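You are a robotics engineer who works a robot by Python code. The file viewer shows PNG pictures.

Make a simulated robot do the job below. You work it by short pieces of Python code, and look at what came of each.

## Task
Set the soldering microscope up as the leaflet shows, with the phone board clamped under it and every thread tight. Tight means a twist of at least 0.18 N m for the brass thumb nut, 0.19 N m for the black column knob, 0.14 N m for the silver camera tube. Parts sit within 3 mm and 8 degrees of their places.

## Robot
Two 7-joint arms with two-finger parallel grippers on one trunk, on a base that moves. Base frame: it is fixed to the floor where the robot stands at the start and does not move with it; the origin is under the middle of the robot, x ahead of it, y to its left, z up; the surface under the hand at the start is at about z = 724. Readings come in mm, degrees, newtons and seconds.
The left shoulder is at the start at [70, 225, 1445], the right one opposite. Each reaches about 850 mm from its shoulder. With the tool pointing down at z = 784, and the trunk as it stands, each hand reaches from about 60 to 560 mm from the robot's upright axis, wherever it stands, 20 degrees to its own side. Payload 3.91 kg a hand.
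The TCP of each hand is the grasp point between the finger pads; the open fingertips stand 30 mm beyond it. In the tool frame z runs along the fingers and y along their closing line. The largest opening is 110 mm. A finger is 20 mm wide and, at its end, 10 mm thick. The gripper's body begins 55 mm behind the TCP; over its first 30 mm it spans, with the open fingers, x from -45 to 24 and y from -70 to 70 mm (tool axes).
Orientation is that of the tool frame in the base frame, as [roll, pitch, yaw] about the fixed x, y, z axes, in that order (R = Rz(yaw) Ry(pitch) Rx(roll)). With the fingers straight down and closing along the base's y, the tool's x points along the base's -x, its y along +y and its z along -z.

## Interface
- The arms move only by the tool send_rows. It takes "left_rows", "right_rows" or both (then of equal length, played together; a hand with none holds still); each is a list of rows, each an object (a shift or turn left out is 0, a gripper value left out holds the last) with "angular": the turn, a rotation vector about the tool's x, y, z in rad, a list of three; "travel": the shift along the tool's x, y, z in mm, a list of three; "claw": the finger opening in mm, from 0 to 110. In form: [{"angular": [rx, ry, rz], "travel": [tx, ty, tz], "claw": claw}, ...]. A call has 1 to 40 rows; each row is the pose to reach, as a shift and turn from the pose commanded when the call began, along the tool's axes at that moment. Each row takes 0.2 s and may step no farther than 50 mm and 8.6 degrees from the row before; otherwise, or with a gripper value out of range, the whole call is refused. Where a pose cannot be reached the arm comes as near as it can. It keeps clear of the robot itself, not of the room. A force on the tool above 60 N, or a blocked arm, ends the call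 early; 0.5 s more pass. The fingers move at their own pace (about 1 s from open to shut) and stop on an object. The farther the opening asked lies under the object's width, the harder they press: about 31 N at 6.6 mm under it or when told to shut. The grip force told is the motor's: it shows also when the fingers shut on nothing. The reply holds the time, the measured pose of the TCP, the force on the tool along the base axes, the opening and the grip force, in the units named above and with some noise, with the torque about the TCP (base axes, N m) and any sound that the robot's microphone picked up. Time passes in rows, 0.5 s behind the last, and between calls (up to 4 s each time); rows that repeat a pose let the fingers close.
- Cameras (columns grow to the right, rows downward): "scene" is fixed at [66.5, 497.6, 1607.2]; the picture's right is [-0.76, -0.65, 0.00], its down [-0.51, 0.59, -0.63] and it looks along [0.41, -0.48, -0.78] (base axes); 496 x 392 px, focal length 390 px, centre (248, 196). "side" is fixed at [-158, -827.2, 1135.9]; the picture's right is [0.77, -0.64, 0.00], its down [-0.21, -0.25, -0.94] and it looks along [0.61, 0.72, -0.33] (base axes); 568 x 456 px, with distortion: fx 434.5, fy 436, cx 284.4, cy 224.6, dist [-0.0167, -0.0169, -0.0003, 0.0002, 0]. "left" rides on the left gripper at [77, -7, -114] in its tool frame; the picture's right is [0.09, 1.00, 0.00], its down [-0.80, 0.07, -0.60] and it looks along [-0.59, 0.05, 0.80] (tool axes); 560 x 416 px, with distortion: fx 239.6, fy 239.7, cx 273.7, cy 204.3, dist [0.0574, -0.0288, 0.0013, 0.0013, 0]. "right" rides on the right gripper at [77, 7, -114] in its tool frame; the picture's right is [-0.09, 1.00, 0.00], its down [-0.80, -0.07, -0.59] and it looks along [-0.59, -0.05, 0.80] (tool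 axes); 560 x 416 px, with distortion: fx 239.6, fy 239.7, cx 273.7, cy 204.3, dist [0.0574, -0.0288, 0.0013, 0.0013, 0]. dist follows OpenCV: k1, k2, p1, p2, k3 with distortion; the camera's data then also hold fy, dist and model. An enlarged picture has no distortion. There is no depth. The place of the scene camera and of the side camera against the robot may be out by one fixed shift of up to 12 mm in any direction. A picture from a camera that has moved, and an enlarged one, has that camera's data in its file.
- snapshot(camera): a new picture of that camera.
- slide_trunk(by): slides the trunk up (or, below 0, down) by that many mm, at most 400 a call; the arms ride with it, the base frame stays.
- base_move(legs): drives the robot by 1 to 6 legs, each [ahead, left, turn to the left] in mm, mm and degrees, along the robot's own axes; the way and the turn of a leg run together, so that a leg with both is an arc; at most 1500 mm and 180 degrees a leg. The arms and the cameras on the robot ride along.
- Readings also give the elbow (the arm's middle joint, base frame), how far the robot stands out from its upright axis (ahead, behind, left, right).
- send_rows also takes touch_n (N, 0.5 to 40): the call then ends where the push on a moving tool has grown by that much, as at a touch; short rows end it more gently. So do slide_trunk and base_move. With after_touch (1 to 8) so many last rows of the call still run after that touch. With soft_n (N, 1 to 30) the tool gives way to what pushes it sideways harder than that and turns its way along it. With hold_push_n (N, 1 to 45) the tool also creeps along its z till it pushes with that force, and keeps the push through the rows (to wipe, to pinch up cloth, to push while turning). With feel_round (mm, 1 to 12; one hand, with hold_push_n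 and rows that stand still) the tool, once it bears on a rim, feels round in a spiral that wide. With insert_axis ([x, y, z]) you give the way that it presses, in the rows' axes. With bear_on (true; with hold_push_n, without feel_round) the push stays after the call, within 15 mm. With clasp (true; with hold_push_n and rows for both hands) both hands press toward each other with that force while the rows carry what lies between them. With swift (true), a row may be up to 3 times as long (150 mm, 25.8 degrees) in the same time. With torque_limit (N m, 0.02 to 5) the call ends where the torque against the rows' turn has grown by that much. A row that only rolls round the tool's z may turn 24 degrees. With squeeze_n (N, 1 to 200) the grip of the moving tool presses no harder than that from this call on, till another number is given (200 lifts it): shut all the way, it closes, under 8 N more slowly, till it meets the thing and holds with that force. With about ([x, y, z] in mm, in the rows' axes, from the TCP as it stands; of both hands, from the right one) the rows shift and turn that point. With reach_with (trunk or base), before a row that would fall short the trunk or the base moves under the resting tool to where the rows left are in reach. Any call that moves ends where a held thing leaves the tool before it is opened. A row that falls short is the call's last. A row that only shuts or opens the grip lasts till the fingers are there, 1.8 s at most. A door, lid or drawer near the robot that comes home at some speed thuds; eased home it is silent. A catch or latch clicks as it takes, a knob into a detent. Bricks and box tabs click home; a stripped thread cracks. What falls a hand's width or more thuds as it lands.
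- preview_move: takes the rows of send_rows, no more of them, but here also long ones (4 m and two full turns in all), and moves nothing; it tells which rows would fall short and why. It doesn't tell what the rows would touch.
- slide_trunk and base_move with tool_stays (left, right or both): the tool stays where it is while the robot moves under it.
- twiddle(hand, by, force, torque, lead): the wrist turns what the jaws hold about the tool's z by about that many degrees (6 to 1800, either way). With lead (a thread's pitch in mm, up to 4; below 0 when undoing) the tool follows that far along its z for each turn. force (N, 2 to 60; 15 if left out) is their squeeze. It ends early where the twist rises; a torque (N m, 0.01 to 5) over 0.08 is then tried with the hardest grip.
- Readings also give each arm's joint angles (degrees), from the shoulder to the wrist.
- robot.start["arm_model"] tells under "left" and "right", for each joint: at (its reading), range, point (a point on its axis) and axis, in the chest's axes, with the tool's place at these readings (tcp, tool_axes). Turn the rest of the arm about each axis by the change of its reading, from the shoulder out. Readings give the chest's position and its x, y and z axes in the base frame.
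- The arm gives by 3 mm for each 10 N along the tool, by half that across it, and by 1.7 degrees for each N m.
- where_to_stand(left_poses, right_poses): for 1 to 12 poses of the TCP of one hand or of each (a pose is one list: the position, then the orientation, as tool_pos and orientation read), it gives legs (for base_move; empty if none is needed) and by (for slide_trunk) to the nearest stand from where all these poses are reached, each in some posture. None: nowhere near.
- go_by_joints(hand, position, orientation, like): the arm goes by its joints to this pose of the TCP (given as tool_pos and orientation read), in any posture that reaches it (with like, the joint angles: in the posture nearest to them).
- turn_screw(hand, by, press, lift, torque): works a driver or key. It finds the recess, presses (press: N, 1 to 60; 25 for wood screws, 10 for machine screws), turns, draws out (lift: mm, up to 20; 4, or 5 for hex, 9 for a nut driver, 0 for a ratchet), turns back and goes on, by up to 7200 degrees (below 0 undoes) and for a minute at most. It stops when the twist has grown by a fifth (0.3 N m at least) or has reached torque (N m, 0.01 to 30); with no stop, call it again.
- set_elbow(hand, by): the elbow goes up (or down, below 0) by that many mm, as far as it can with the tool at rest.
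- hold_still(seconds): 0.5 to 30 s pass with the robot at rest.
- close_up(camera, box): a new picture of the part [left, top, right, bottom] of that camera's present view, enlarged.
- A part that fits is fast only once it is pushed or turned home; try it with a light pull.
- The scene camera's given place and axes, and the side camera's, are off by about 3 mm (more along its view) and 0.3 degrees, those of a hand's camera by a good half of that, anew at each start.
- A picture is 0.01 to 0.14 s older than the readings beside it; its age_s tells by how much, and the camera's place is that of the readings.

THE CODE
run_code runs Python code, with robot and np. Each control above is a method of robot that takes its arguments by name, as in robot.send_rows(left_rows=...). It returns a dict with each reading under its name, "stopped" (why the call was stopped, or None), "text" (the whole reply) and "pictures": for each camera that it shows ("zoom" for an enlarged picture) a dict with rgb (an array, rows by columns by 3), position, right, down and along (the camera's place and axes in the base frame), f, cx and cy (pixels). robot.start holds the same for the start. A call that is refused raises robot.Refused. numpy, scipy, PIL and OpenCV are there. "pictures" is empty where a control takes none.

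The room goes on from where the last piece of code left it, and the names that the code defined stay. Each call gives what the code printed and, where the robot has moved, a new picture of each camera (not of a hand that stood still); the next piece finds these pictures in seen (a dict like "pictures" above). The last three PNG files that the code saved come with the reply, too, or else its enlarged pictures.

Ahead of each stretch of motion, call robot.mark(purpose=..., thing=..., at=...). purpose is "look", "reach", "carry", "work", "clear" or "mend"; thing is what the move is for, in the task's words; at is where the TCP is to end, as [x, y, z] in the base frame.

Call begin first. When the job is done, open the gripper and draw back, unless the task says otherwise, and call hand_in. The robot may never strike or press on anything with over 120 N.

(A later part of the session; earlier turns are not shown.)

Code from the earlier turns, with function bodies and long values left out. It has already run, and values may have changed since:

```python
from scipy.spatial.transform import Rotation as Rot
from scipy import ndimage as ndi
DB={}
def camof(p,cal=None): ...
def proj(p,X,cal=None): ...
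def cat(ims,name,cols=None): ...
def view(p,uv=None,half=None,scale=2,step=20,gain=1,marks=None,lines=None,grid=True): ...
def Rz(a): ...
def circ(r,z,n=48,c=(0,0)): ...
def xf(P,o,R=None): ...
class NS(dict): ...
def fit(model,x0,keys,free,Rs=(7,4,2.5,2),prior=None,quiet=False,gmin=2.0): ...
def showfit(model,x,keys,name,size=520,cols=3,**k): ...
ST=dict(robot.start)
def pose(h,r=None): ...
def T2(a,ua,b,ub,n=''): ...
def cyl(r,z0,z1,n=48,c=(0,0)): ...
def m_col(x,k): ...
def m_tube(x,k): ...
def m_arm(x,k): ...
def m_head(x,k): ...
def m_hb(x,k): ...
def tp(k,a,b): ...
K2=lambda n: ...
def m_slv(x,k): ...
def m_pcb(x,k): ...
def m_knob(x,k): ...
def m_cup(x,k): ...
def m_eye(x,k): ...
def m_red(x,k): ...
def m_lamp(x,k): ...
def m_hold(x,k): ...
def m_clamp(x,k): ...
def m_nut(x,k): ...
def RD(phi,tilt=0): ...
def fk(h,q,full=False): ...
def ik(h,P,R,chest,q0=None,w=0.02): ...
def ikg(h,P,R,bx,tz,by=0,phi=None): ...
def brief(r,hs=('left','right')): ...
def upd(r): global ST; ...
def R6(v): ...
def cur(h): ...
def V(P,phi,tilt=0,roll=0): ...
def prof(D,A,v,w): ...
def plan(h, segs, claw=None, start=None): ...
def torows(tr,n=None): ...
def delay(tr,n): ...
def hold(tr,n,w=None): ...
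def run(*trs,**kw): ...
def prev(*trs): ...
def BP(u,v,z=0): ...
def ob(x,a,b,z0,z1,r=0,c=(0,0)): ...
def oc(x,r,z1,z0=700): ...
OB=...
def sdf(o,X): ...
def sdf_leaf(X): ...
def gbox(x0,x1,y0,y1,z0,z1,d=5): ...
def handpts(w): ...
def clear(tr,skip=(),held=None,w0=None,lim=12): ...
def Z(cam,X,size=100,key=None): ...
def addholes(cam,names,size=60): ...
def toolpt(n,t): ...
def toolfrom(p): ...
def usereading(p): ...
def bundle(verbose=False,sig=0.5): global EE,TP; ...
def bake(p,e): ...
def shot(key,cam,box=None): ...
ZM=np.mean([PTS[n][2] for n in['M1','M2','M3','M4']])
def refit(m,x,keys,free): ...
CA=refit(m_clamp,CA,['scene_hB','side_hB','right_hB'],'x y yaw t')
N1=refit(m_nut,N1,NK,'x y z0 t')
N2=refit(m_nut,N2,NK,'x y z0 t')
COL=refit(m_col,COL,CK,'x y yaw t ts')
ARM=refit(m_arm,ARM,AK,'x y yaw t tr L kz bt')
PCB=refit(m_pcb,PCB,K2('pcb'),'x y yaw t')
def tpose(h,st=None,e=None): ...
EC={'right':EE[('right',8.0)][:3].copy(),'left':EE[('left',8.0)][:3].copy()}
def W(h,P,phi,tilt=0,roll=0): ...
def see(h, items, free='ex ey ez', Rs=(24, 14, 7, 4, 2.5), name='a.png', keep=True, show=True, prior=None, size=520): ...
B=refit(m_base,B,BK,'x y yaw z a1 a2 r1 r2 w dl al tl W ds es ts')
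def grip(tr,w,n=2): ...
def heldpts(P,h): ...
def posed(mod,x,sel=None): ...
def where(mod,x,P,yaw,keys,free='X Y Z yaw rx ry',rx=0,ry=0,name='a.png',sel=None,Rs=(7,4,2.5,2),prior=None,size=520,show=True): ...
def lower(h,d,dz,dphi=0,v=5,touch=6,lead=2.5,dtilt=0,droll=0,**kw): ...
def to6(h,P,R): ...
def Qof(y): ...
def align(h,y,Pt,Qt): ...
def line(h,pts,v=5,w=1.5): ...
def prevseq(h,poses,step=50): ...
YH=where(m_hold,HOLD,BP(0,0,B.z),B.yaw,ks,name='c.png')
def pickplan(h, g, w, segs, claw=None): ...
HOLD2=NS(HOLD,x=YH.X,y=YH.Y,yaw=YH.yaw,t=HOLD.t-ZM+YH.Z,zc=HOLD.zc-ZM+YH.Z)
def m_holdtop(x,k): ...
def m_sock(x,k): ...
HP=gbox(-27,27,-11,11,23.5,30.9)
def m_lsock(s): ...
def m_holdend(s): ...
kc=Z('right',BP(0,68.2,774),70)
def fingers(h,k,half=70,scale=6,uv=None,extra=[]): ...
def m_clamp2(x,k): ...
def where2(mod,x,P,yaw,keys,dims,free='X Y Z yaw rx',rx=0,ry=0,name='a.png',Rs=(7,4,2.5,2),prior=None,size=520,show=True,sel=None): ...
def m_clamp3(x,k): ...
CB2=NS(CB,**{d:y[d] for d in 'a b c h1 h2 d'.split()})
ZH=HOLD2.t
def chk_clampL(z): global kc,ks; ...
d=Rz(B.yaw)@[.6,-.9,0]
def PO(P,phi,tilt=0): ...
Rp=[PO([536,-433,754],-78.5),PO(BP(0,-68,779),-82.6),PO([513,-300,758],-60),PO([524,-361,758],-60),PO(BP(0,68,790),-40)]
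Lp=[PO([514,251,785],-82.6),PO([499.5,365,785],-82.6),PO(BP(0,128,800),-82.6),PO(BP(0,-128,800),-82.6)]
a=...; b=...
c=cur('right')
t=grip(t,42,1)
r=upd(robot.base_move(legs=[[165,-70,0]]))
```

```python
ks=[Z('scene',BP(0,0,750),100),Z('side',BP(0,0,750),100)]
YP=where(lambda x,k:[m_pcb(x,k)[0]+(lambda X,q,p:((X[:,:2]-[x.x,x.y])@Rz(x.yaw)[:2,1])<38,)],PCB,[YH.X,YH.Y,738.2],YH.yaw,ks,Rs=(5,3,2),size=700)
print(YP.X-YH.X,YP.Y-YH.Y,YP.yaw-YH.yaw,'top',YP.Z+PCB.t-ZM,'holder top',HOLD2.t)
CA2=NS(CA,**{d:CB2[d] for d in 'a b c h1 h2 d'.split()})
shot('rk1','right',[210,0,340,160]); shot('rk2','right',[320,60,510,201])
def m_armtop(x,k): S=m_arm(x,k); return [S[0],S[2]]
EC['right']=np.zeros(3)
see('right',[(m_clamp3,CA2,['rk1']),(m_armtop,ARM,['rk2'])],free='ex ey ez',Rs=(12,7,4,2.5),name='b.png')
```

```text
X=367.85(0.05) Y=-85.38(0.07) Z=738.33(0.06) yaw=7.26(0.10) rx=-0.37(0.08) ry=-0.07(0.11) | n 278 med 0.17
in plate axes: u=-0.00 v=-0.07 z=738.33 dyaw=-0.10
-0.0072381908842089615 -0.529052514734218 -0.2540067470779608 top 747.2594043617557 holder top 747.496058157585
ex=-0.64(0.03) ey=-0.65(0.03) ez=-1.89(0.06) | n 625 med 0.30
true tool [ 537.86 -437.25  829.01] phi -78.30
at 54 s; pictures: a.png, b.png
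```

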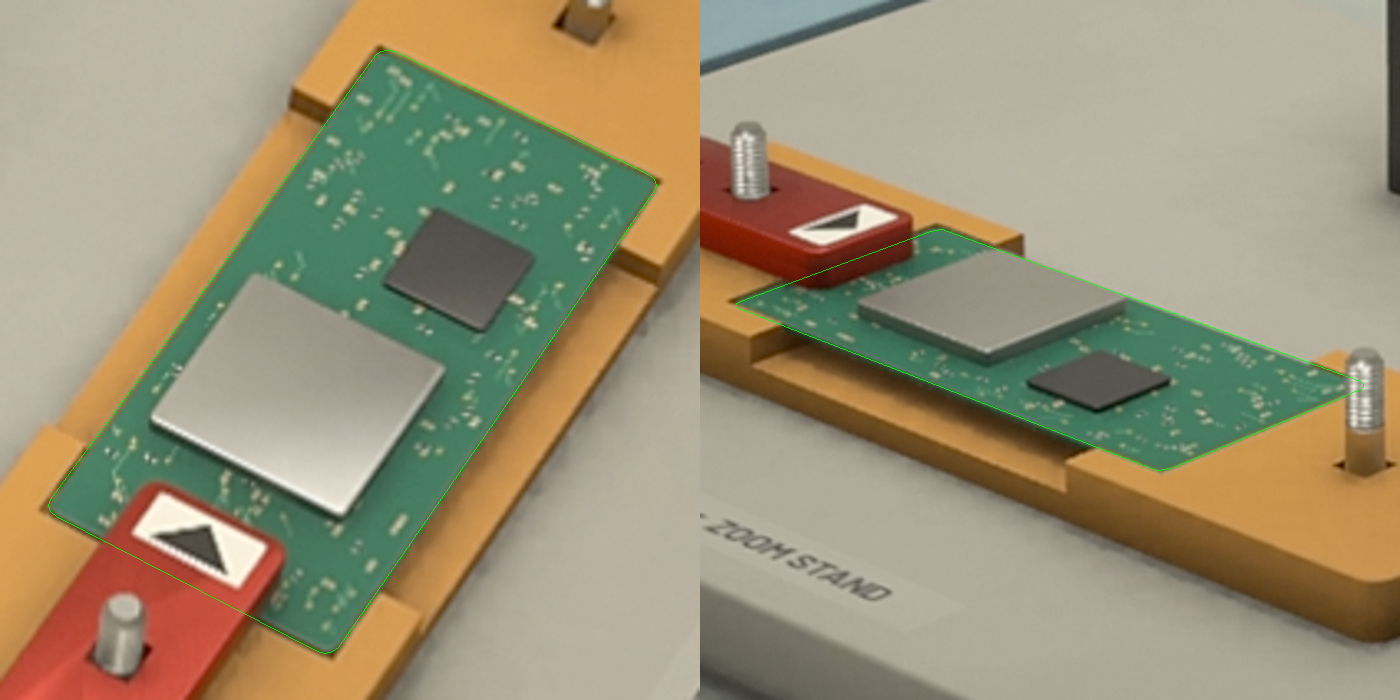

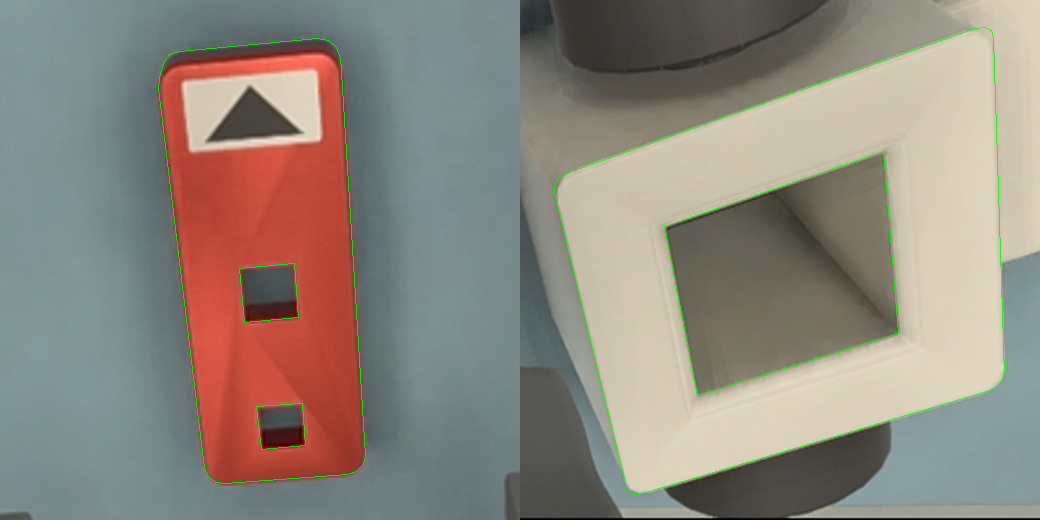

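```python
def join(*ts):
    return dict(h=ts[0]['h'],X=np.concatenate([ts[0]['X']]+[t['X'][1:] for t in ts[1:]]),W=sum([t['W'] for t in ts],[]))
def shut(h,g,w): return dict(h=h,X=np.array([g,g,g]),W=[None,w])
g=W('right',[CA.x,CA.y,ZM+31.3],CA.yaw-90)
t1=plan('right',[(g,0,26)]); clear(t1,skip=['table'])
EC['right']=np.array([-.3,0,-1.])
tg=W('right',BP(0,-68.15,800),B.yaw-90)
t2=plan('right',[(g+[0,0,60,0,0,0],0,30),(V([tg[0],tg[1],814],tg[3]),2.5),(tg,2.5,15)],start=g)
clear(t2,skip=['clA','table'],held=HP,w0=22)
robot.mark(purpose='reach',thing='red clamp (right)',at=list(g[:3]))
r=run(join(t1,shut('right',g,10)))
robot.mark(purpose='carry',thing='red clamp (right)',at=list(BP(0,-68.15,779)))
t2=plan('right',[(cur('right')+[0,0,60,0,0,0],0,30),(V([tg[0],tg[1],814],tg[3]),2.5),(tg,2.5,15)])
if not r['stopped'] and 18<r['right_grip_width']<24: r=run(t2)
ks=[Z('side',BP(0,-68,765),100),Z('scene',BP(0,-68,765),100)]
shot('rk2','right',[150,0,410,222])
cat([view(DB[k],scale=1.2,grid=False,gain=1.3) for k in['rk2']+ks],'a.png')
```

```text
clear right 5 rows {'armB': (4.9, 5), 'clA': (10.1, 4)}
clear right 12 rows {'held:studR': (4.1, 12), 'studR': (9.5, 12)}
t=55.9 stop=None
 right P[536.6, -431.0, 753.7] O[-179.9, 0.2, 101.7] F[0.4, -0.1, -0.7] T[0.02, -0.02, 0.01] w=21.5 g=31.2 q[-4, -4, 26, 76, 6, -69, 46] 
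 chest [179.5, -71.0, 1388.1] ["right joints allow a turn about the tool's z of: [40.0, -360.0]", 'stops so far: 2']
 err right [-0.01  1.19 -2.32  0.17  0.2  -0.1 ]
t=58.6 stop=None
 right P[376.0, -152.3, 803.3] O[179.8, -0.3, 97.4] F[-0.5, 0.3, 0.0] T[-0.02, 0.0, -0.02] w=21.5 g=31.5 q[-35, 0, -31, 102, 43, -64, 69] 
 chest [177.2, -70.7, 1388.3] ["right joints allow a turn about the tool's z of: [10.0, -360.0]", 'stops so far: 2']
 err right [-0.87  0.6   2.3   0.04 -0.3   0.2 ]
at 59 s; pictures: scene, right, side
```

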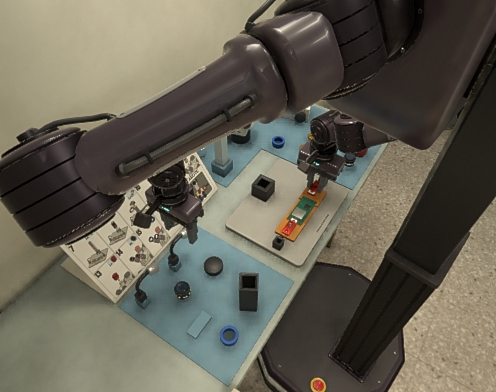

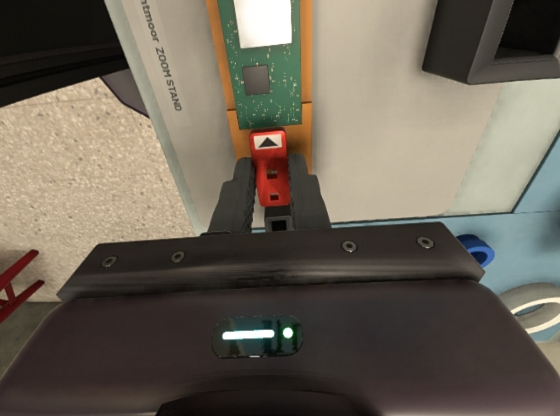

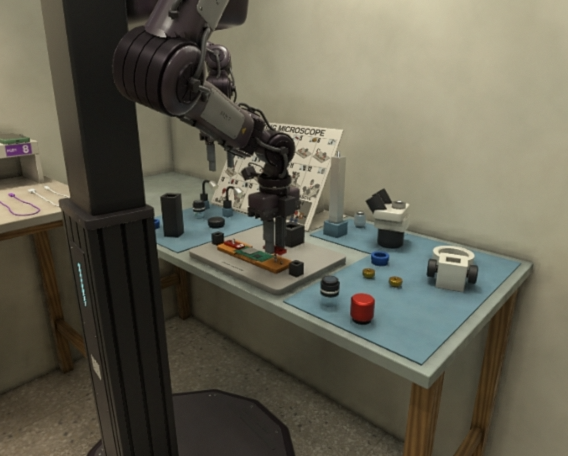

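```python
PCB2=NS(PCB,x=YP.X,y=YP.Y,yaw=YP.yaw,t=YP.Z+PCB.t-ZM)
def m_holdsides(x,k):
    T=lambda P:xf(P,[x.x,x.y,0],x.yaw)
    return [('line',T([[s*x.a/2,-30,x.zc],[s*x.a/2,30,x.zc]])) for s in(1,-1)]+[('line',T([[s*x.a/2,-38,x.t],[s*x.a/2,-62,x.t]])) for s in(1,-1)]
def chk_clampR(z,free='ex ey ez',Rs=(10,6,4,2.5)):
    global ks,kc
    ks=[Z('side',BP(0,-68,z),100),Z('scene',BP(0,-68,z),100)]
    shot('rk2','right',[190,20,350,139]); shot('rk3','right',[410,0,560,111])
    see('right',[(lambda x,k:[m_pcb(x,k)[0]],PCB2,['rk2']),(m_sock,B,['rk3'])],free=free,Rs=(12,7,4,2.5),name='b.png')
    kc=Z('right',BP(0,-66,z+4),75); bake(DB[kc],EE[('right',ST['time'])])
    P,R=tpose('right')
    return where(m_clamp3,CA2,np.r_[(P+R@[1,0,31])[:2],z],B.yaw,[kc]+ks,Rs=Rs,free='X Y Z yaw rx')
y=chk_clampR(770,Rs=(16,10,6,4,2.5))
```

```text
ex=-0.32(0.01) ey=0.13(0.01) ez=0.33(0.03) | n 628 med 0.26
true tool [ 375.68 -152.17  803.63] phi -82.60
X=375.12(0.01) Y=-148.26(0.05) Z=772.64(0.08) yaw=7.82(0.05) rx=1.65(0.14) | n 428 med 0.58
in plate axes: u=-0.84 v=-63.37 z=772.64 dyaw=0.46
at 59 s; pictures: b.png, a.png
```

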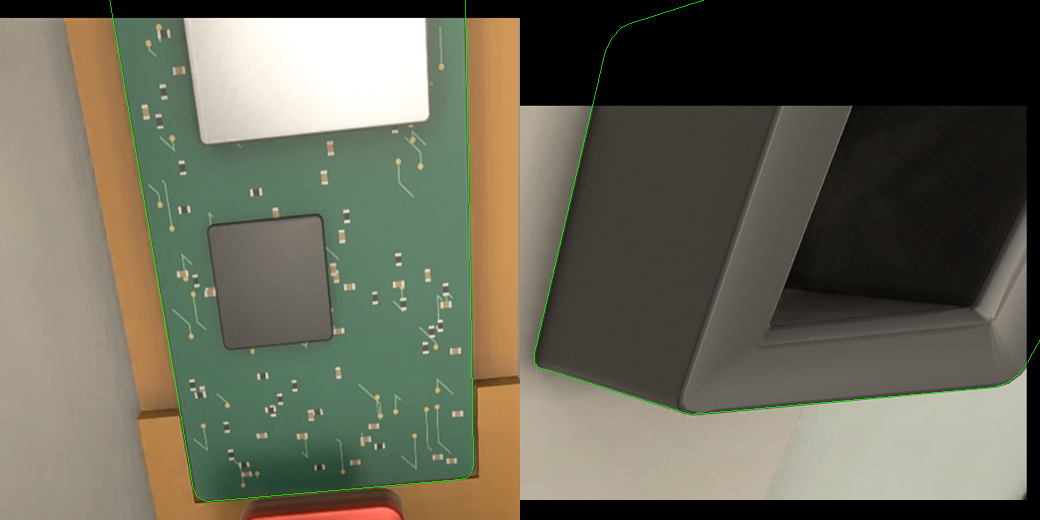

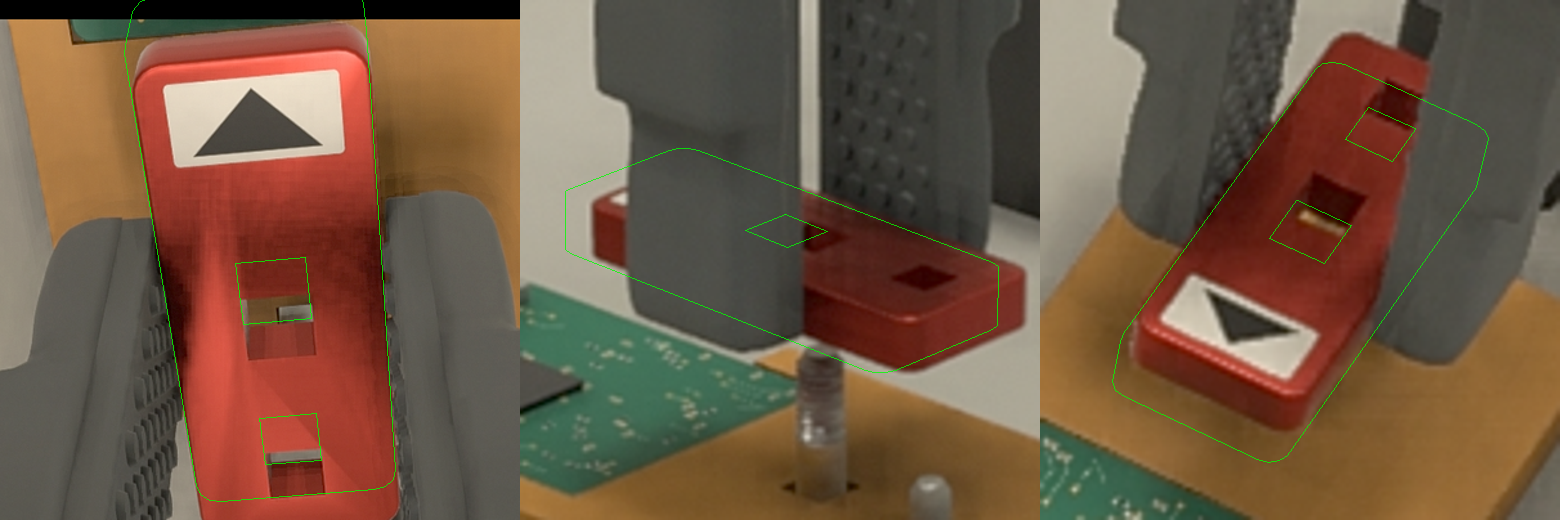

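```python
CA2=NS(CA2,vis=-1)
y=where(m_clamp3,CA2,BP(-.7,-68.3,772.5),B.yaw,ks,Rs=(5,3,2),free='X Y Z yaw rx',show=False)
y=where(m_clamp3,CA2,[y.X,y.Y,y.Z],y.yaw,[kc]+ks,Rs=(6,4,2.5),free='X Y Z yaw rx',rx=y.rx)
```

```text
X=375.82(0.07) Y=-152.47(0.10) Z=773.68(0.09) yaw=7.46(0.27) rx=1.02(0.28) | n 155 med 0.29
in plate axes: u=-0.69 v=-67.63 z=773.68 dyaw=0.09
X=375.72(0.01) Y=-152.35(0.03) Z=772.96(0.05) yaw=7.96(0.03) rx=-0.41(0.10) | n 624 med 0.38
in plate axes: u=-0.77 v=-67.49 z=772.96 dyaw=0.60
at 59 s; pictures: a.png
```

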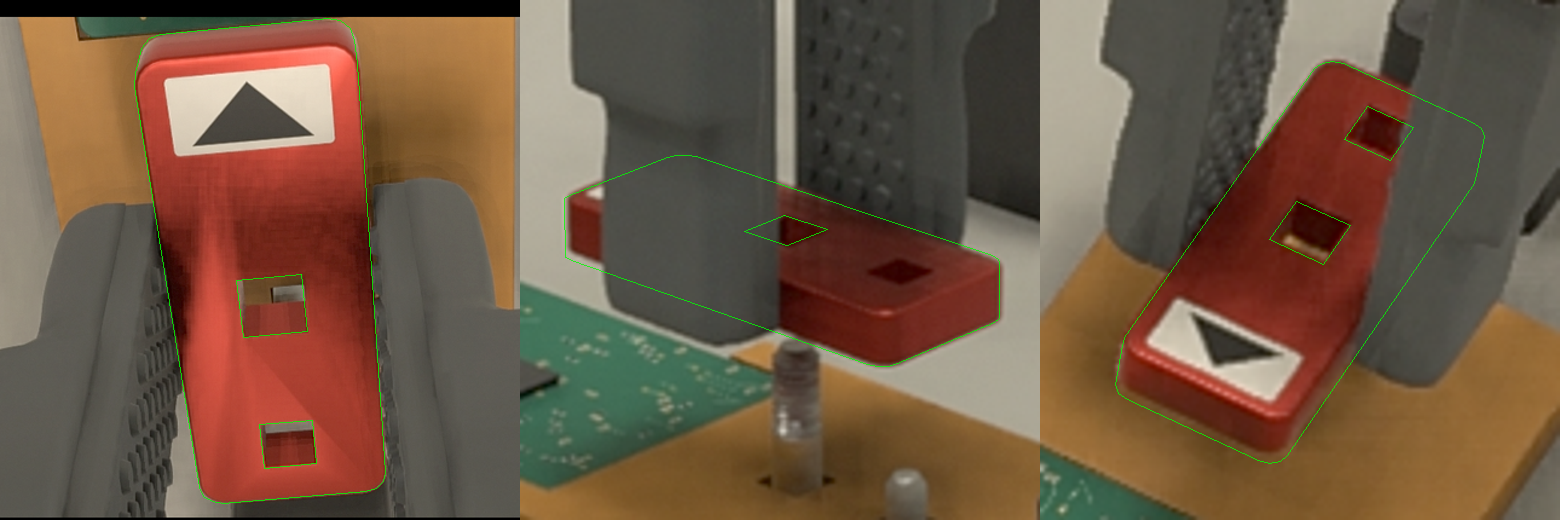

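```python
z0=ST['right_tool_pos'][2]; zc=773.2
y['rx']=0.;y['Z']=zc
a=align('right',y,BP(0,-68.15,zc-4),Rz(B.yaw+.1)); b=a-[0,0,zc-4-ZH,0,0,0]
r=run(line('right',[a,b],v=4.4),touch_n=12)
ks=[Z('side',BP(0,-68,752),100),Z('scene',BP(0,-68,752),100)]
y=where(m_clamp3,CA2,BP(0,-68.15,zc-(z0-r['right_tool_pos'][2])),B.yaw,ks,Rs=(6,4,3,2),free='X Y Z yaw rx')
```

```text
t=60.1 stop=None
 right P[377.2, -152.1, 778.0] O[179.9, -0.3, 96.7] F[-1.4, 0.1, 2.4] T[-0.04, 0.04, -0.03] w=21.5 g=30.8 q[-35, -4, -27, 97, 37, -60, 70] 
 chest [177.4, -70.3, 1388.2] ["right joints allow a turn about the tool's z of: [0.0, -360.0]", 'stops so far: 2']
 err right [ 0.35  0.75  0.4  -0.2  -0.   -0.1 ]
X=376.21(0.07) Y=-152.91(0.12) Z=748.35(0.09) yaw=7.43(0.26) rx=1.09(0.29) | n 153 med 0.30
in plate axes: u=-0.35 v=-68.11 z=748.35 dyaw=0.07
at 60 s; pictures: scene, right, side, a.png
```

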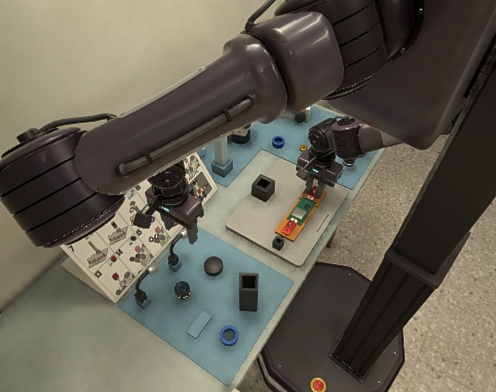

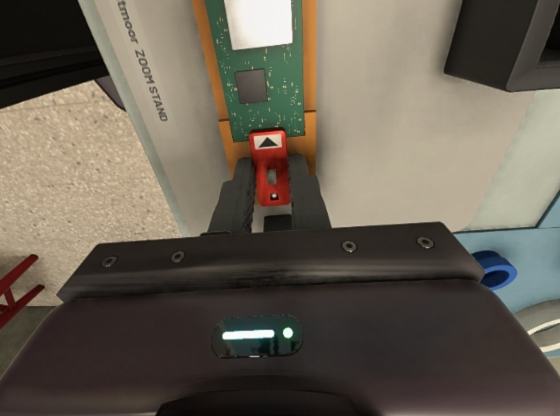

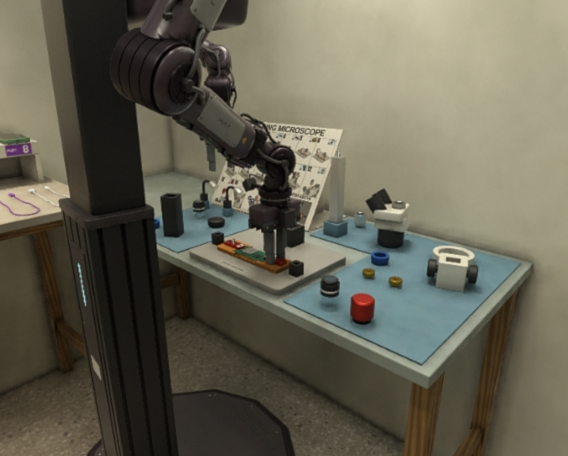

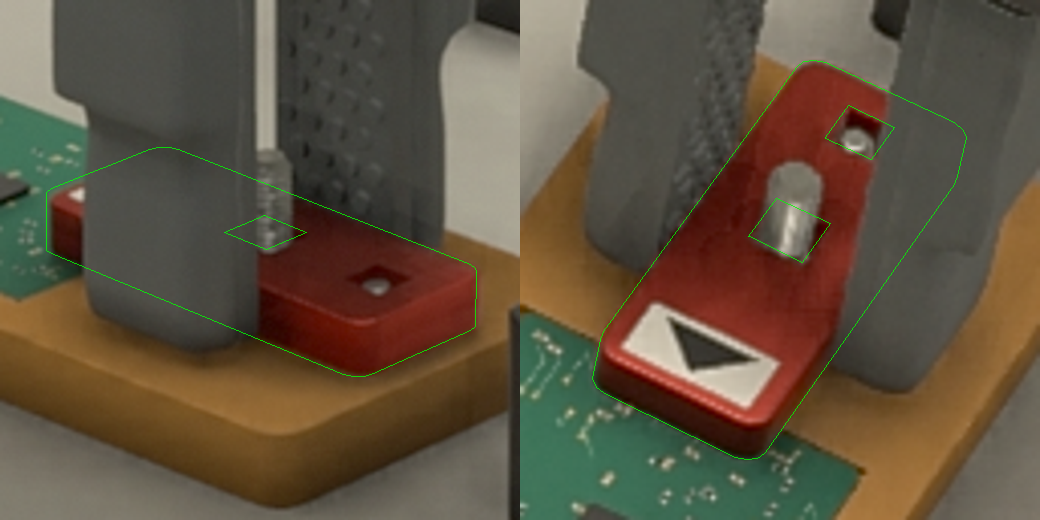

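```python
OB['clA']=ob(B,22,54,700,755,2,(0,-67))
def pitch(k,c,z0,z1,r=3,show=None):
    p=DB[k];C,_=camof(p);d=C[:2]-c[:2];d/=np.linalg.norm(d);t=np.array([-d[1],d[0]]);zs=np.arange(z0,z1,.05);g=np.asarray(p['rgb']).astype(float).mean(2);pr=0
    for a in np.radians([-30,-15,0,15,30]):
        o=c[:2]+r*(d*np.cos(a)+t*np.sin(a));uv=proj(p,np.c_[np.tile(o,(len(zs),1)),zs]);pr=pr+ndi.map_coordinates(g,[uv[:,1],uv[:,0]],order=3)
    pr=(pr-ndi.gaussian_filter1d(pr,25))*np.hanning(len(pr));ps=np.arange(.7,3,.02);A=[abs((pr*np.exp(2j*np.pi*zs/q)).sum()) for q in ps]
    return ps[np.argmax(A)]
print(pitch('side_pR',BP(0,-68.15),754,764),pitch('side_pL',BP(0,68.15),754,764),pitch('side_colT',np.array([COL.x,COL.y,0]),934,946,4))
sL,sR=BP(0,68.15),BP(0,-68.15)
prevseq('right',[V([377,-152,820],-83),V([N1.x,N1.y,820],10),V([N1.x,N1.y,759],10),V([N1.x,N1.y,820],10),V([sL[0],sL[1],820],97),V([sL[0],sL[1],795],97),V([sL[0],sL[1],795],7)])
```

```text
1.0000000000000002 1.0000000000000002 1.2600000000000005
10 rows: every row is in reach
at 60 s; pictures: scene, side
```

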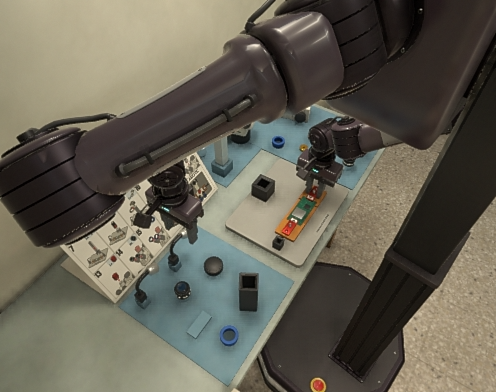

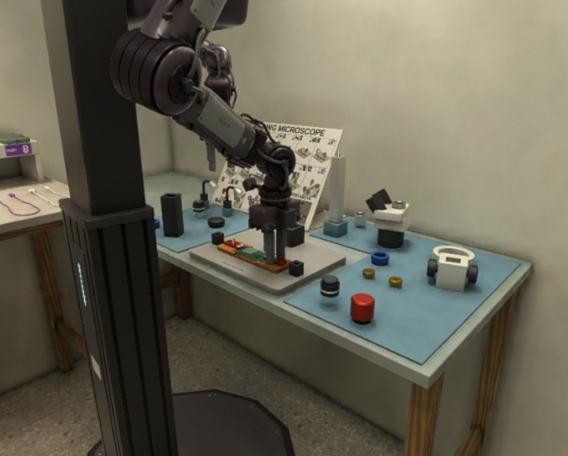

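```python
EC['right']=np.array([-.3,0,-.6])
c=cur('right'); g=W('right',[N1.x,N1.y,758.8],10)
t=plan('right',[(V(c[:3]+[0,0,42],c[3]),0,28),(V([g[0],g[1],818],g[3]),2),(g,3.5,22)])
t=grip(t,43,1); clear(t,skip=['holder','base','clA','studR'],w0=43)
robot.mark(purpose='reach',thing='brass thumb nut (left)',at=list(g[:3]))
r=run(t)
def m_nut2(x,k):
    T=lambda P:xf(P,[x.x,x.y,0])
    return [('hull',T(cyl(x.r,x.z0,x.t))),('loop',T(circ(x.ri,x.t)))]
kc=Z('right',[N1.x,N1.y,735],55); k=Z('side',[N1.x,N1.y,740],100)
def m_nut3(x,k): return [('loop',xf(circ(x.rt,x.t),[x.x,x.y,0])),('loop',xf(circ(x.ri,x.t),[x.x,x.y,0]))]
cat([view(DB[kc],scale=1.5,grid=False),fingers('right',k,70,4.4)],'a.png')
```

```text
clear right 18 rows {'n1': (9.2, 18), 'table': (6.5, 18)}
t=64.5 stop=None
 right P[511.9, -302.4, 760.0] O[-180.0, 0.0, -169.9] F[0.1, -0.3, 1.2] T[-0.04, 0.0, -0.02] w=43.7 g=0.0 q[-16, 6, -2, 85, -15, -68, 7] 
 chest [179.4, -70.7, 1388.6] ["right joints allow a turn about the tool's z of: [80.0, -310.0]", 'stops so far: 2']
 err right [-1.54 -2.29  0.6   0.1  -0.   -0.  ]
at 64 s; pictures: scene, right, side, a.png
```

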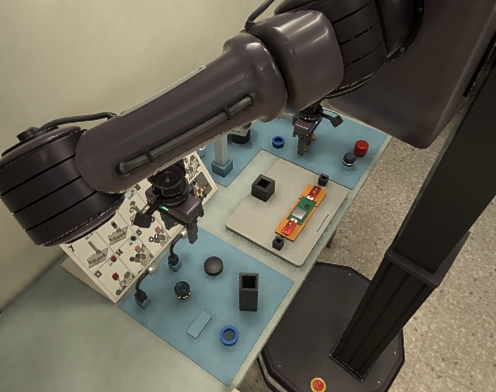

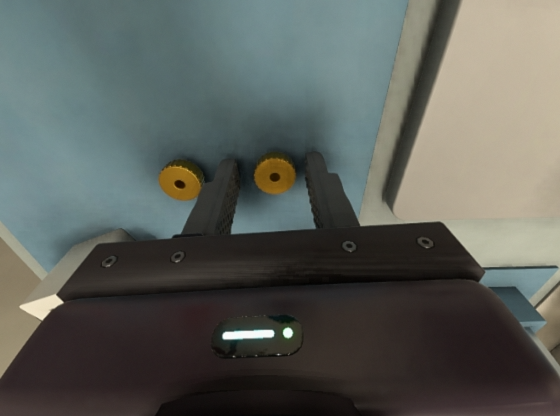

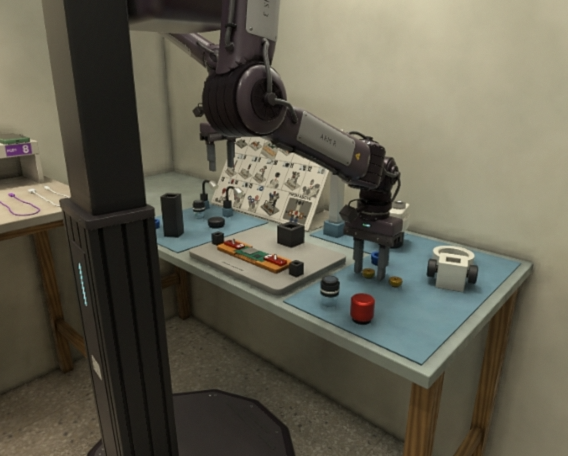

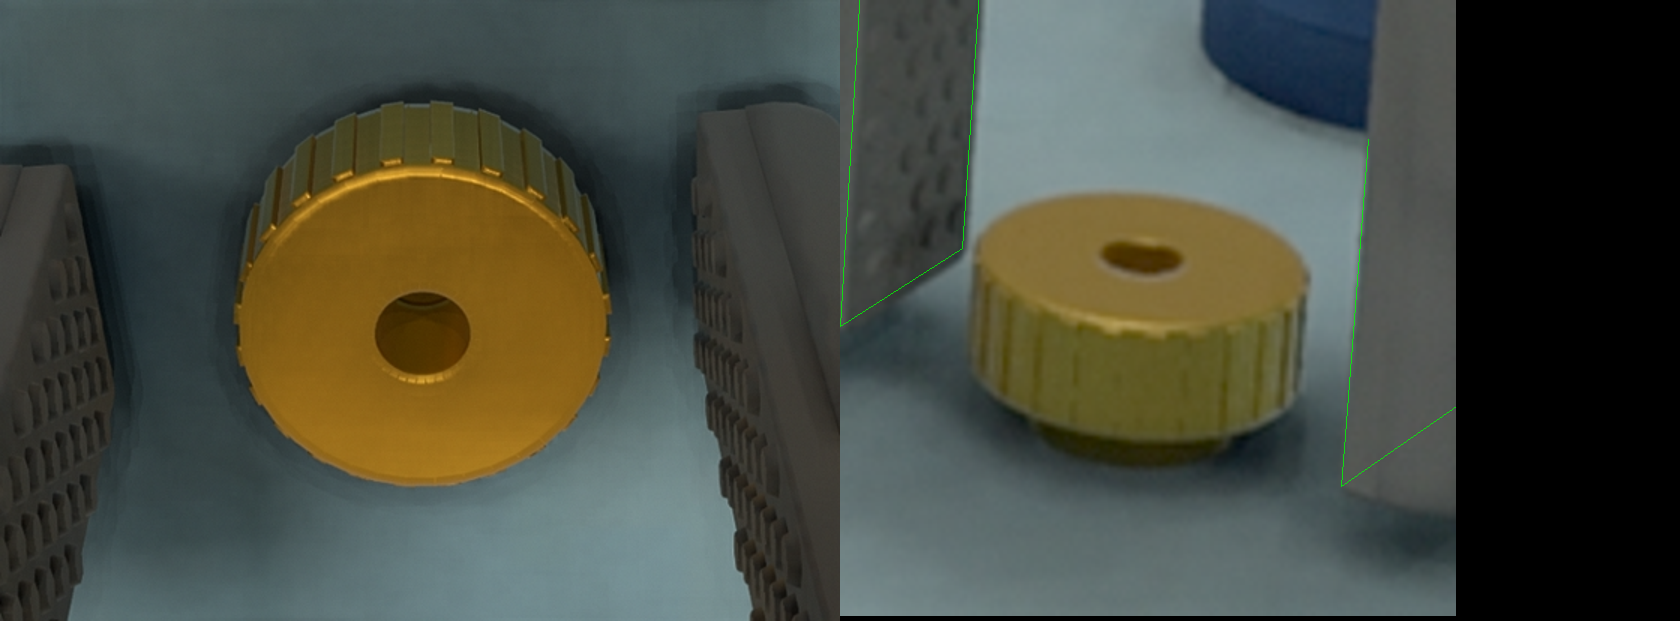

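```python
def tippts(f,w,s):
    P=[]
    for z,yo in[(8,f.y1),(f.zt-f.r,f.y1),(f.zt-f.r*.4,f.y1-f.r*.2),(f.zt-f.r*.05,f.y1-f.r*.7)]:
        for sx in(1,-1): P+=[[sx*f.hx,s*(w/2+f.y0),z],[sx*f.hx2,s*(w/2+yo-f.c),z],[sx*(f.hx2-f.c),s*(w/2+yo),z]]
    P+=[[sx*f.hx,s*(w/2+f.y0),f.zt] for sx in(1,-1)]
    return np.array(P)
def m_tipcal(f,k):
    p=DB[k];h='left' if k.endswith('L') else 'right';P,R=tpose(h,p['st']);w=p['st'][h+'_grip_width']
    return [('hull',xf(tippts(f,w,s),P,R),lambda X,q,p:((X-P)@R)[:,2]>11) for s in(1,-1)]
FK=['side_8','side_fR','side_fL','scene_9','scene_fR']
FT=fit(m_tipcal,dict(hx=9.7,hx2=9.8,y0=1,y1=11,zt=30,r=3,c=1.2),FK,'hx hx2 y0 y1 zt r c',Rs=(4,3,2),prior=dict(r=1,c=.5,hx=.5,hx2=.5))
showfit(m_tipcal,FT,FK[:3],'b.png')
def see(h,items,fk=(),free='ex ey ez',Rs=(12,7,4,2.5),name='a.png',keep=True,show=True,prior=None,size=520):
    keys=list(dict.fromkeys([k for it in items for k in it[2]])); P,Rt=pose(h); w=ST[h+'_grip_width']
    for k in keys: bake(DB[k],np.zeros(6))
    def m(y,k):
        Q=Rot.from_rotvec(np.radians([y.rx,y.ry,y.rz])).as_matrix();e=np.array([y.ex,y.ey,y.ez]);S=[]
        if k in fk: return [('hull',xf(tippts(FT,w,s),P+e,Q@Rt),lambda X,q,p:((X-P-e)@Rt)[:,2]>11) for s in(1,-1)]
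        for mod,x,ks in items:
            if k in ks:
                for sh in mod(NS(x),k):
                    f=sh[2] if len(sh)>2 else None
                    S.append((sh[0],(sh[1]-P-e)@Q+P,(lambda X,q,p,f=f:f((X-P)@Q.T+P+e,q,p)) if f else None))
        return S
    y=dict(ex=EC[h][0],ey=EC[h][1],ez=EC[h][2],rx=0,ry=0,rz=0); pr=prior or dict(ex=2,ey=2,ez=1.5,rx=.05,ry=.05,rz=.15)
    if fk: y=fit(m,y,list(fk),'ex ey ez',Rs=(5,3,2),prior=dict(ex=.7,ey=.7,ez=.7))
    if keys: y=fit(m,y,keys+list(fk),free,Rs=Rs,prior=pr)
    if show: showfit(m,y,keys+list(fk),name,size)
    e=np.r_[y.ex,y.ey,y.ez,np.radians([y.rx,y.ry,y.rz])*1000]
    for k in keys: bake(DB[k],e)
    if keep: EC[h]=e[:3].copy(); EE[(h,ST['time'])]=e
    P,R=tpose(h,e=e); print('true tool',P,'phi %.2f'%(cur(h)[3]+y.rz))
    return y
k2=Z('scene',[N1.x,N1.y,740],100)
def m_nuthole(x,k): return [('loop',xf(circ(3.3,x.t-.4),[x.x,x.y,0]))]
kd=Z('right',[N2.x,N2.y,735],55)
_=see('right',[(m_nuthole,N1,[kc]),(m_nuthole,N2,[kd])],fk=[k,k2],size=400)
```

```text
hx=9.76(0.07) hx2=10.21(0.13) y0=0.90(0.05) y1=11.32(0.09) zt=29.77(0.04) r=2.53(0.18) c=1.96(0.27) | n 482 med 0.24
ex=0.56(0.08) ey=0.27(0.07) ez=-1.05(0.11) | n 165 med 0.33
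ex=0.49(0.04) ey=0.22(0.02) ez=-1.48(0.06) | n 274 med 0.42
true tool [ 512.39 -302.18  758.52] phi 10.10
at 64 s; pictures: b.png, a.png
```

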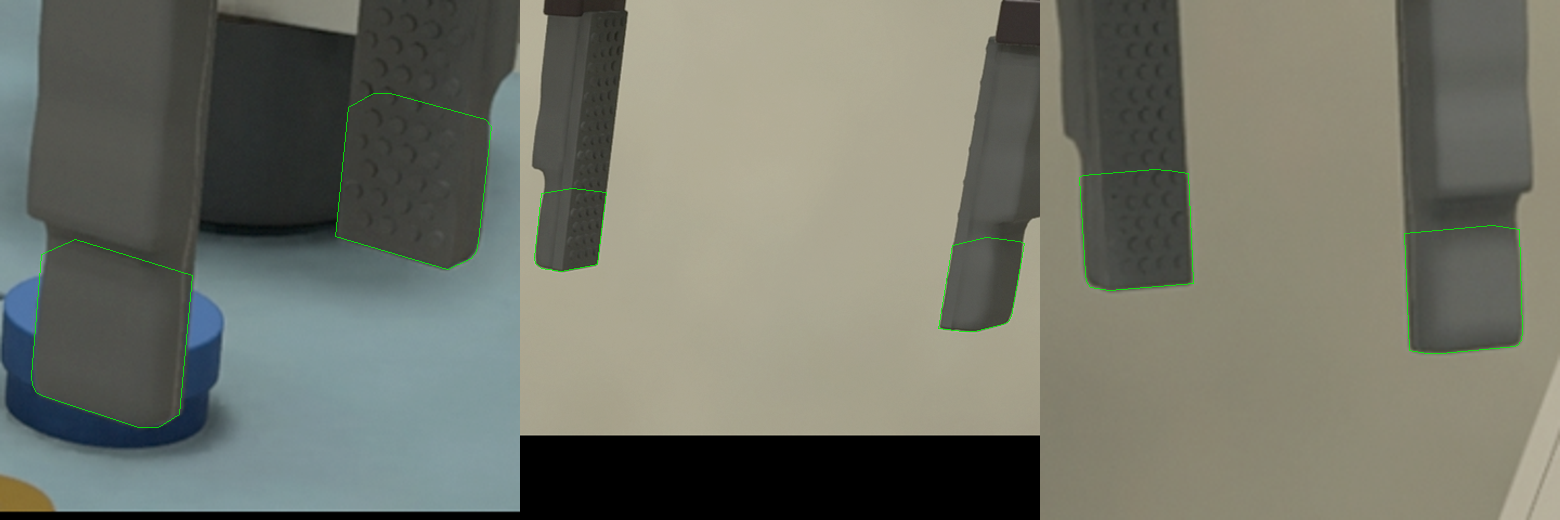

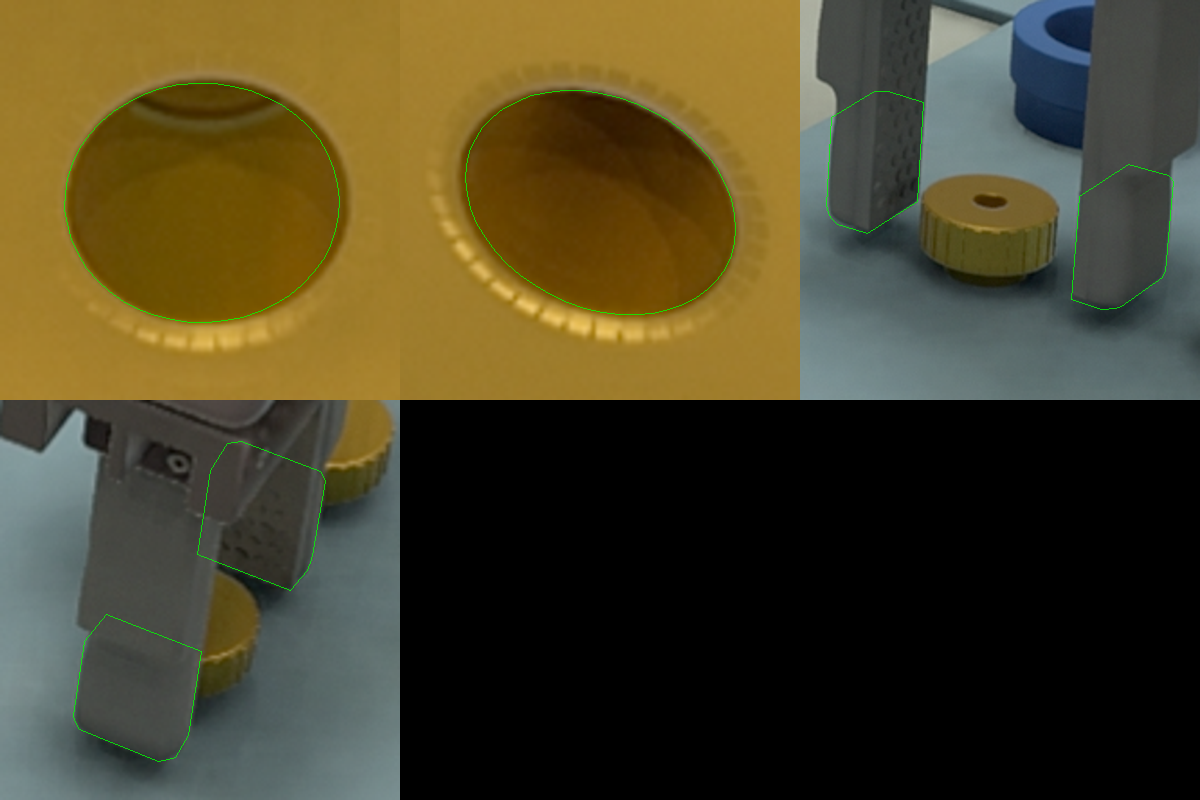

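```python
EC['right'][2]=-1.25
g=W('right',[N1.x,N1.y,758.7],10.1)
HP=gbox(-13,13,-13,13,20,36)
EC['right']=np.array([0,0,-.6])
tg=W('right',[sL[0],sL[1],804.3],97)
t=pickplan('right',g,14,[(g+[0,0,60,0,0,0],0,30),(V([tg[0],tg[1],819],tg[3]),2.5),(tg,2.5,15)])
clear(t,skip=['n1','table'],held=HP,w0=26)
robot.mark(purpose='carry',thing='brass thumb nut (left)',at=[sL[0],sL[1],800])
r=run(t)
def chk_nut(s,z,name='a.png',**kw):
    ks=[Z('side',[s[0],s[1],z+5],100),Z('scene',[s[0],s[1],z+5],100)]
    see('right',[],fk=ks,name='b.png',size=400)
    kc=Z('right',[s[0],s[1],z+12],55); bake(DB[kc],EE[('right',ST['time'])])
    P,R=tpose('right'); return ks,kc
ks,kc=chk_nut(sL,768.5)
cat([view(DB[k],(280,210),140,2,grid=False,gain=1.3) for k in[kc]+ks],'a.png')
```

```text
clear right 17 rows {'held:studL': (2.9, 17), 'studL': (9.9, 17)}
t=68.7 stop=None
 right P[359.3, -16.2, 803.0] O[180.0, 0.0, -83.2] F[-0.4, 0.2, -0.4] T[0.03, 0.03, 0.0] w=24.2 g=31.1 q[0, 13, -69, 89, -21, -76, -7] 
 chest [179.6, -70.5, 1388.4] ["right joints allow a turn about the tool's z of: [180.0, -270.0]", 'stops so far: 2']
 err right [ 0.19  1.52 -1.9  -0.2  -0.    0.  ]
ex=-0.72(0.05) ey=0.06(0.07) ez=-0.28(0.10) | n 158 med 0.28
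true tool [358.58 -16.14 802.72] phi 96.80
at 69 s; pictures: scene, right, side, b.png, a.png
```

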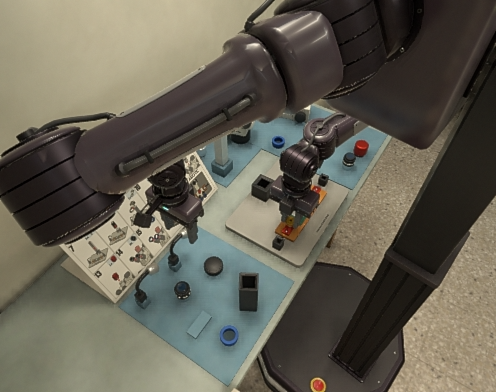

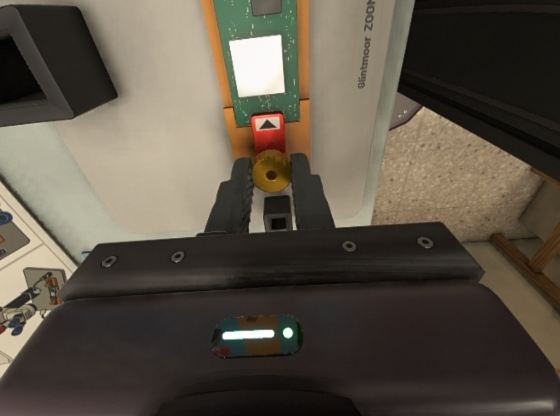

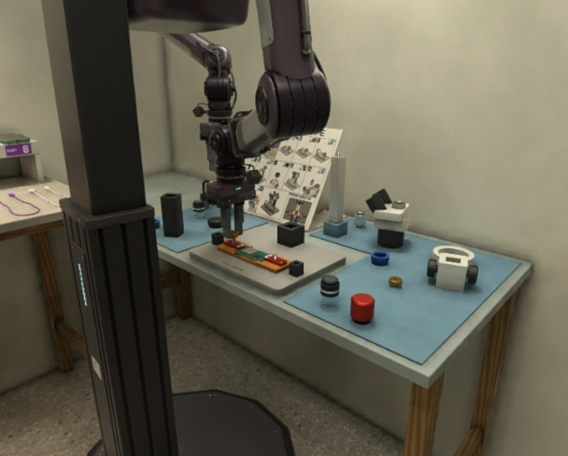

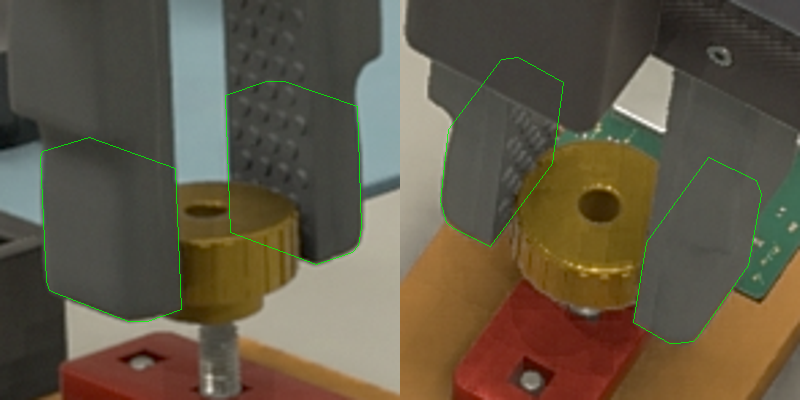

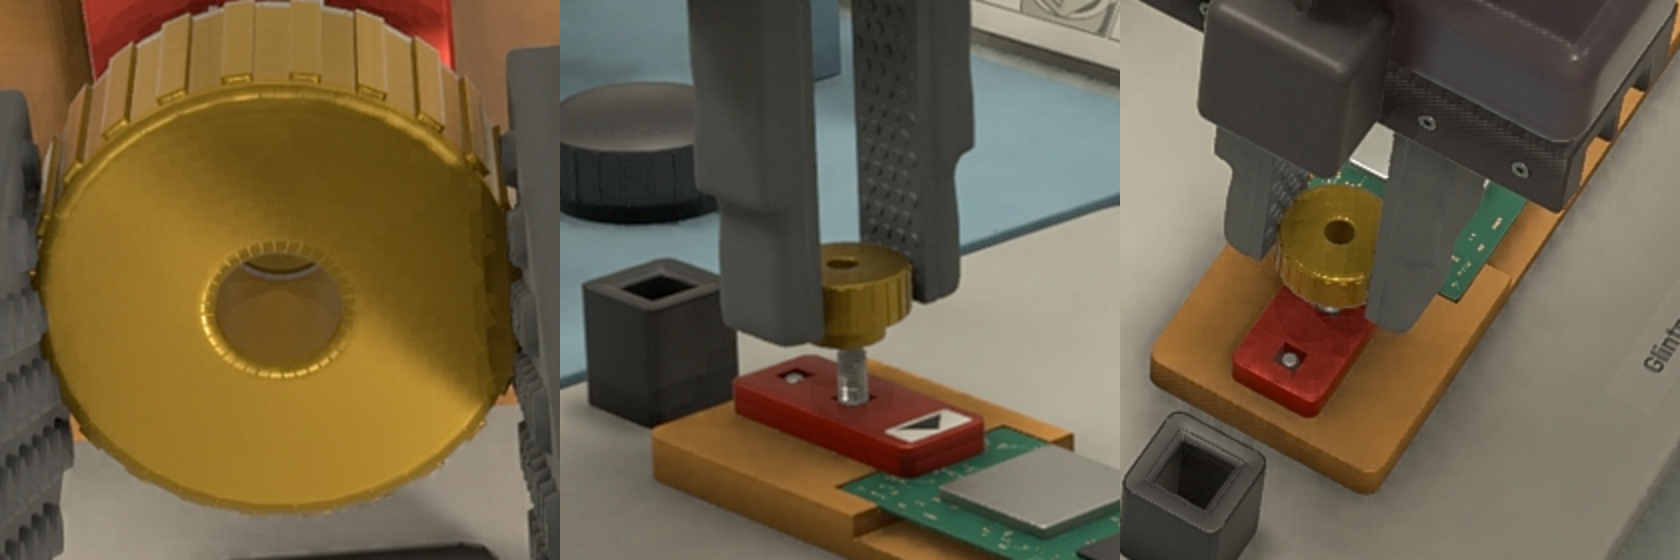

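```python
def m_nutfit(x,k):
    T=lambda P:xf(P,[x.x,x.y,0])
    if k.startswith(('right','left')): return [('loop',T(circ(3.35,x.t-.4)))]
    return [('hull',T(cyl(12.95,x.z0,x.t-.3))),('loop',T(circ(3.5,x.t-.2)))]
def fit_nut(ks,kc,z):
    P,R=tpose('right')
    y=where(m_nutfit,N1,[P[0],P[1],z],0,ks,free='X Y Z',Rs=(4,3,2),show=False)
    y=where(m_nutfit,N1,[y.X,y.Y,y.Z],0,[kc]+ks,free='X Y Z',Rs=(8,5,3,2),size=400)
    print('nut in tool axes',R.T@([y.X,y.Y,y.Z]-P)); return y
y=fit_nut(ks,kc,766.8); print(sL)
```

```text
X=358.56(0.11) Y=-16.45(0.10) Z=767.25(0.08) | n 132 med 0.43
in plate axes: u=-0.38 v=69.49 z=767.25 dyaw=-7.36
X=358.52(0.04) Y=-16.13(0.04) Z=767.37(0.07) | n 172 med 0.52
in plate axes: u=-0.38 v=69.80 z=767.37 dyaw=-7.36
nut in tool axes [-0.02  0.05 35.35]
[359.11 -17.72   0.  ]
at 69 s; pictures: a.png
```

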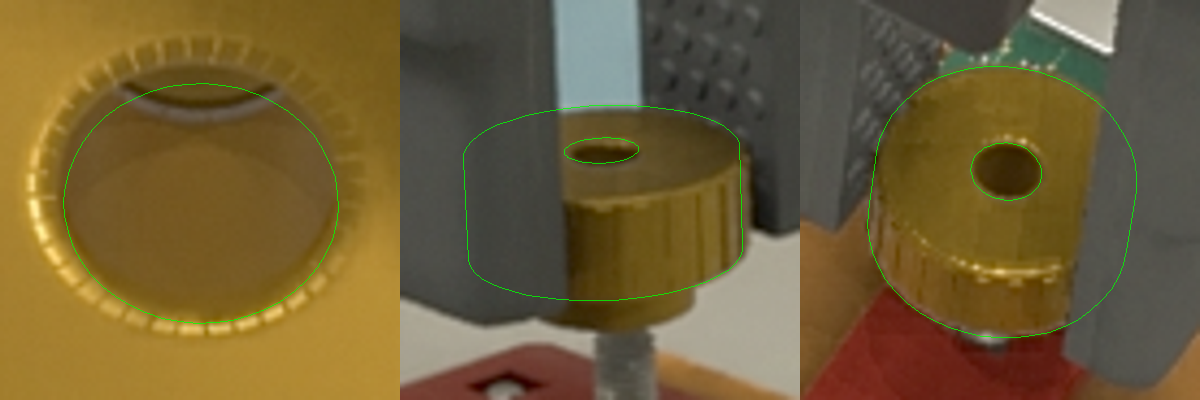

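```python
c=cur('right'); a=c+[.55,-1.35,0,0,0,0]; b=a-[0,0,10,0,0,0]; z0=c[2]
r=run(line('right',[a,b],v=2),touch_n=4)
ks,kc=chk_nut(sL,767.3-(z0-r['right_tool_pos'][2]))
y=fit_nut(ks,kc,tpose('right')[0][2]-35.5)
```

```text
t=70.2 stop=stopped in row 5 (right hand): the force on the tool changed by as much as was asked; the commanded pose now lies on the row's line, as far along as the tool got
 right P[360.7, -17.0, 799.7] O[179.9, 0.0, -83.2] F[-0.6, 0.4, 0.0] T[0.04, 0.03, 0.0] w=24.2 g=31.2 q[0, 13, -69, 89, -21, -76, -7] 
 chest [179.3, -70.1, 1388.4] ["right joints allow a turn about the tool's z of: [170.0, -270.0]", 'stops so far: 2', "stopped in row 5 (right hand): the force on the tool changed by as much as was asked; the commanded pose now lies on the row's line, as far along as the tool got"]
 err right [0.85 0.55 6.7  0.   0.   0.1 ]
ex=-0.56(0.05) ey=-0.98(0.07) ez=0.15(0.09) | n 160 med 0.28
true tool [360.14 -17.98 799.85] phi 96.80
X=360.16(0.11) Y=-18.40(0.11) Z=764.38(0.09) | n 127 med 0.45
in plate axes: u=0.96 v=67.34 z=764.38 dyaw=-7.36
X=360.18(0.03) Y=-18.42(0.04) Z=764.39(0.07) | n 166 med 0.42
in plate axes: u=0.98 v=67.32 z=764.39 dyaw=-7.36
nut in tool axes [ 0.44 -0.05 35.46]
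at 70 s; pictures: scene, right, side, b.png, a.png
```

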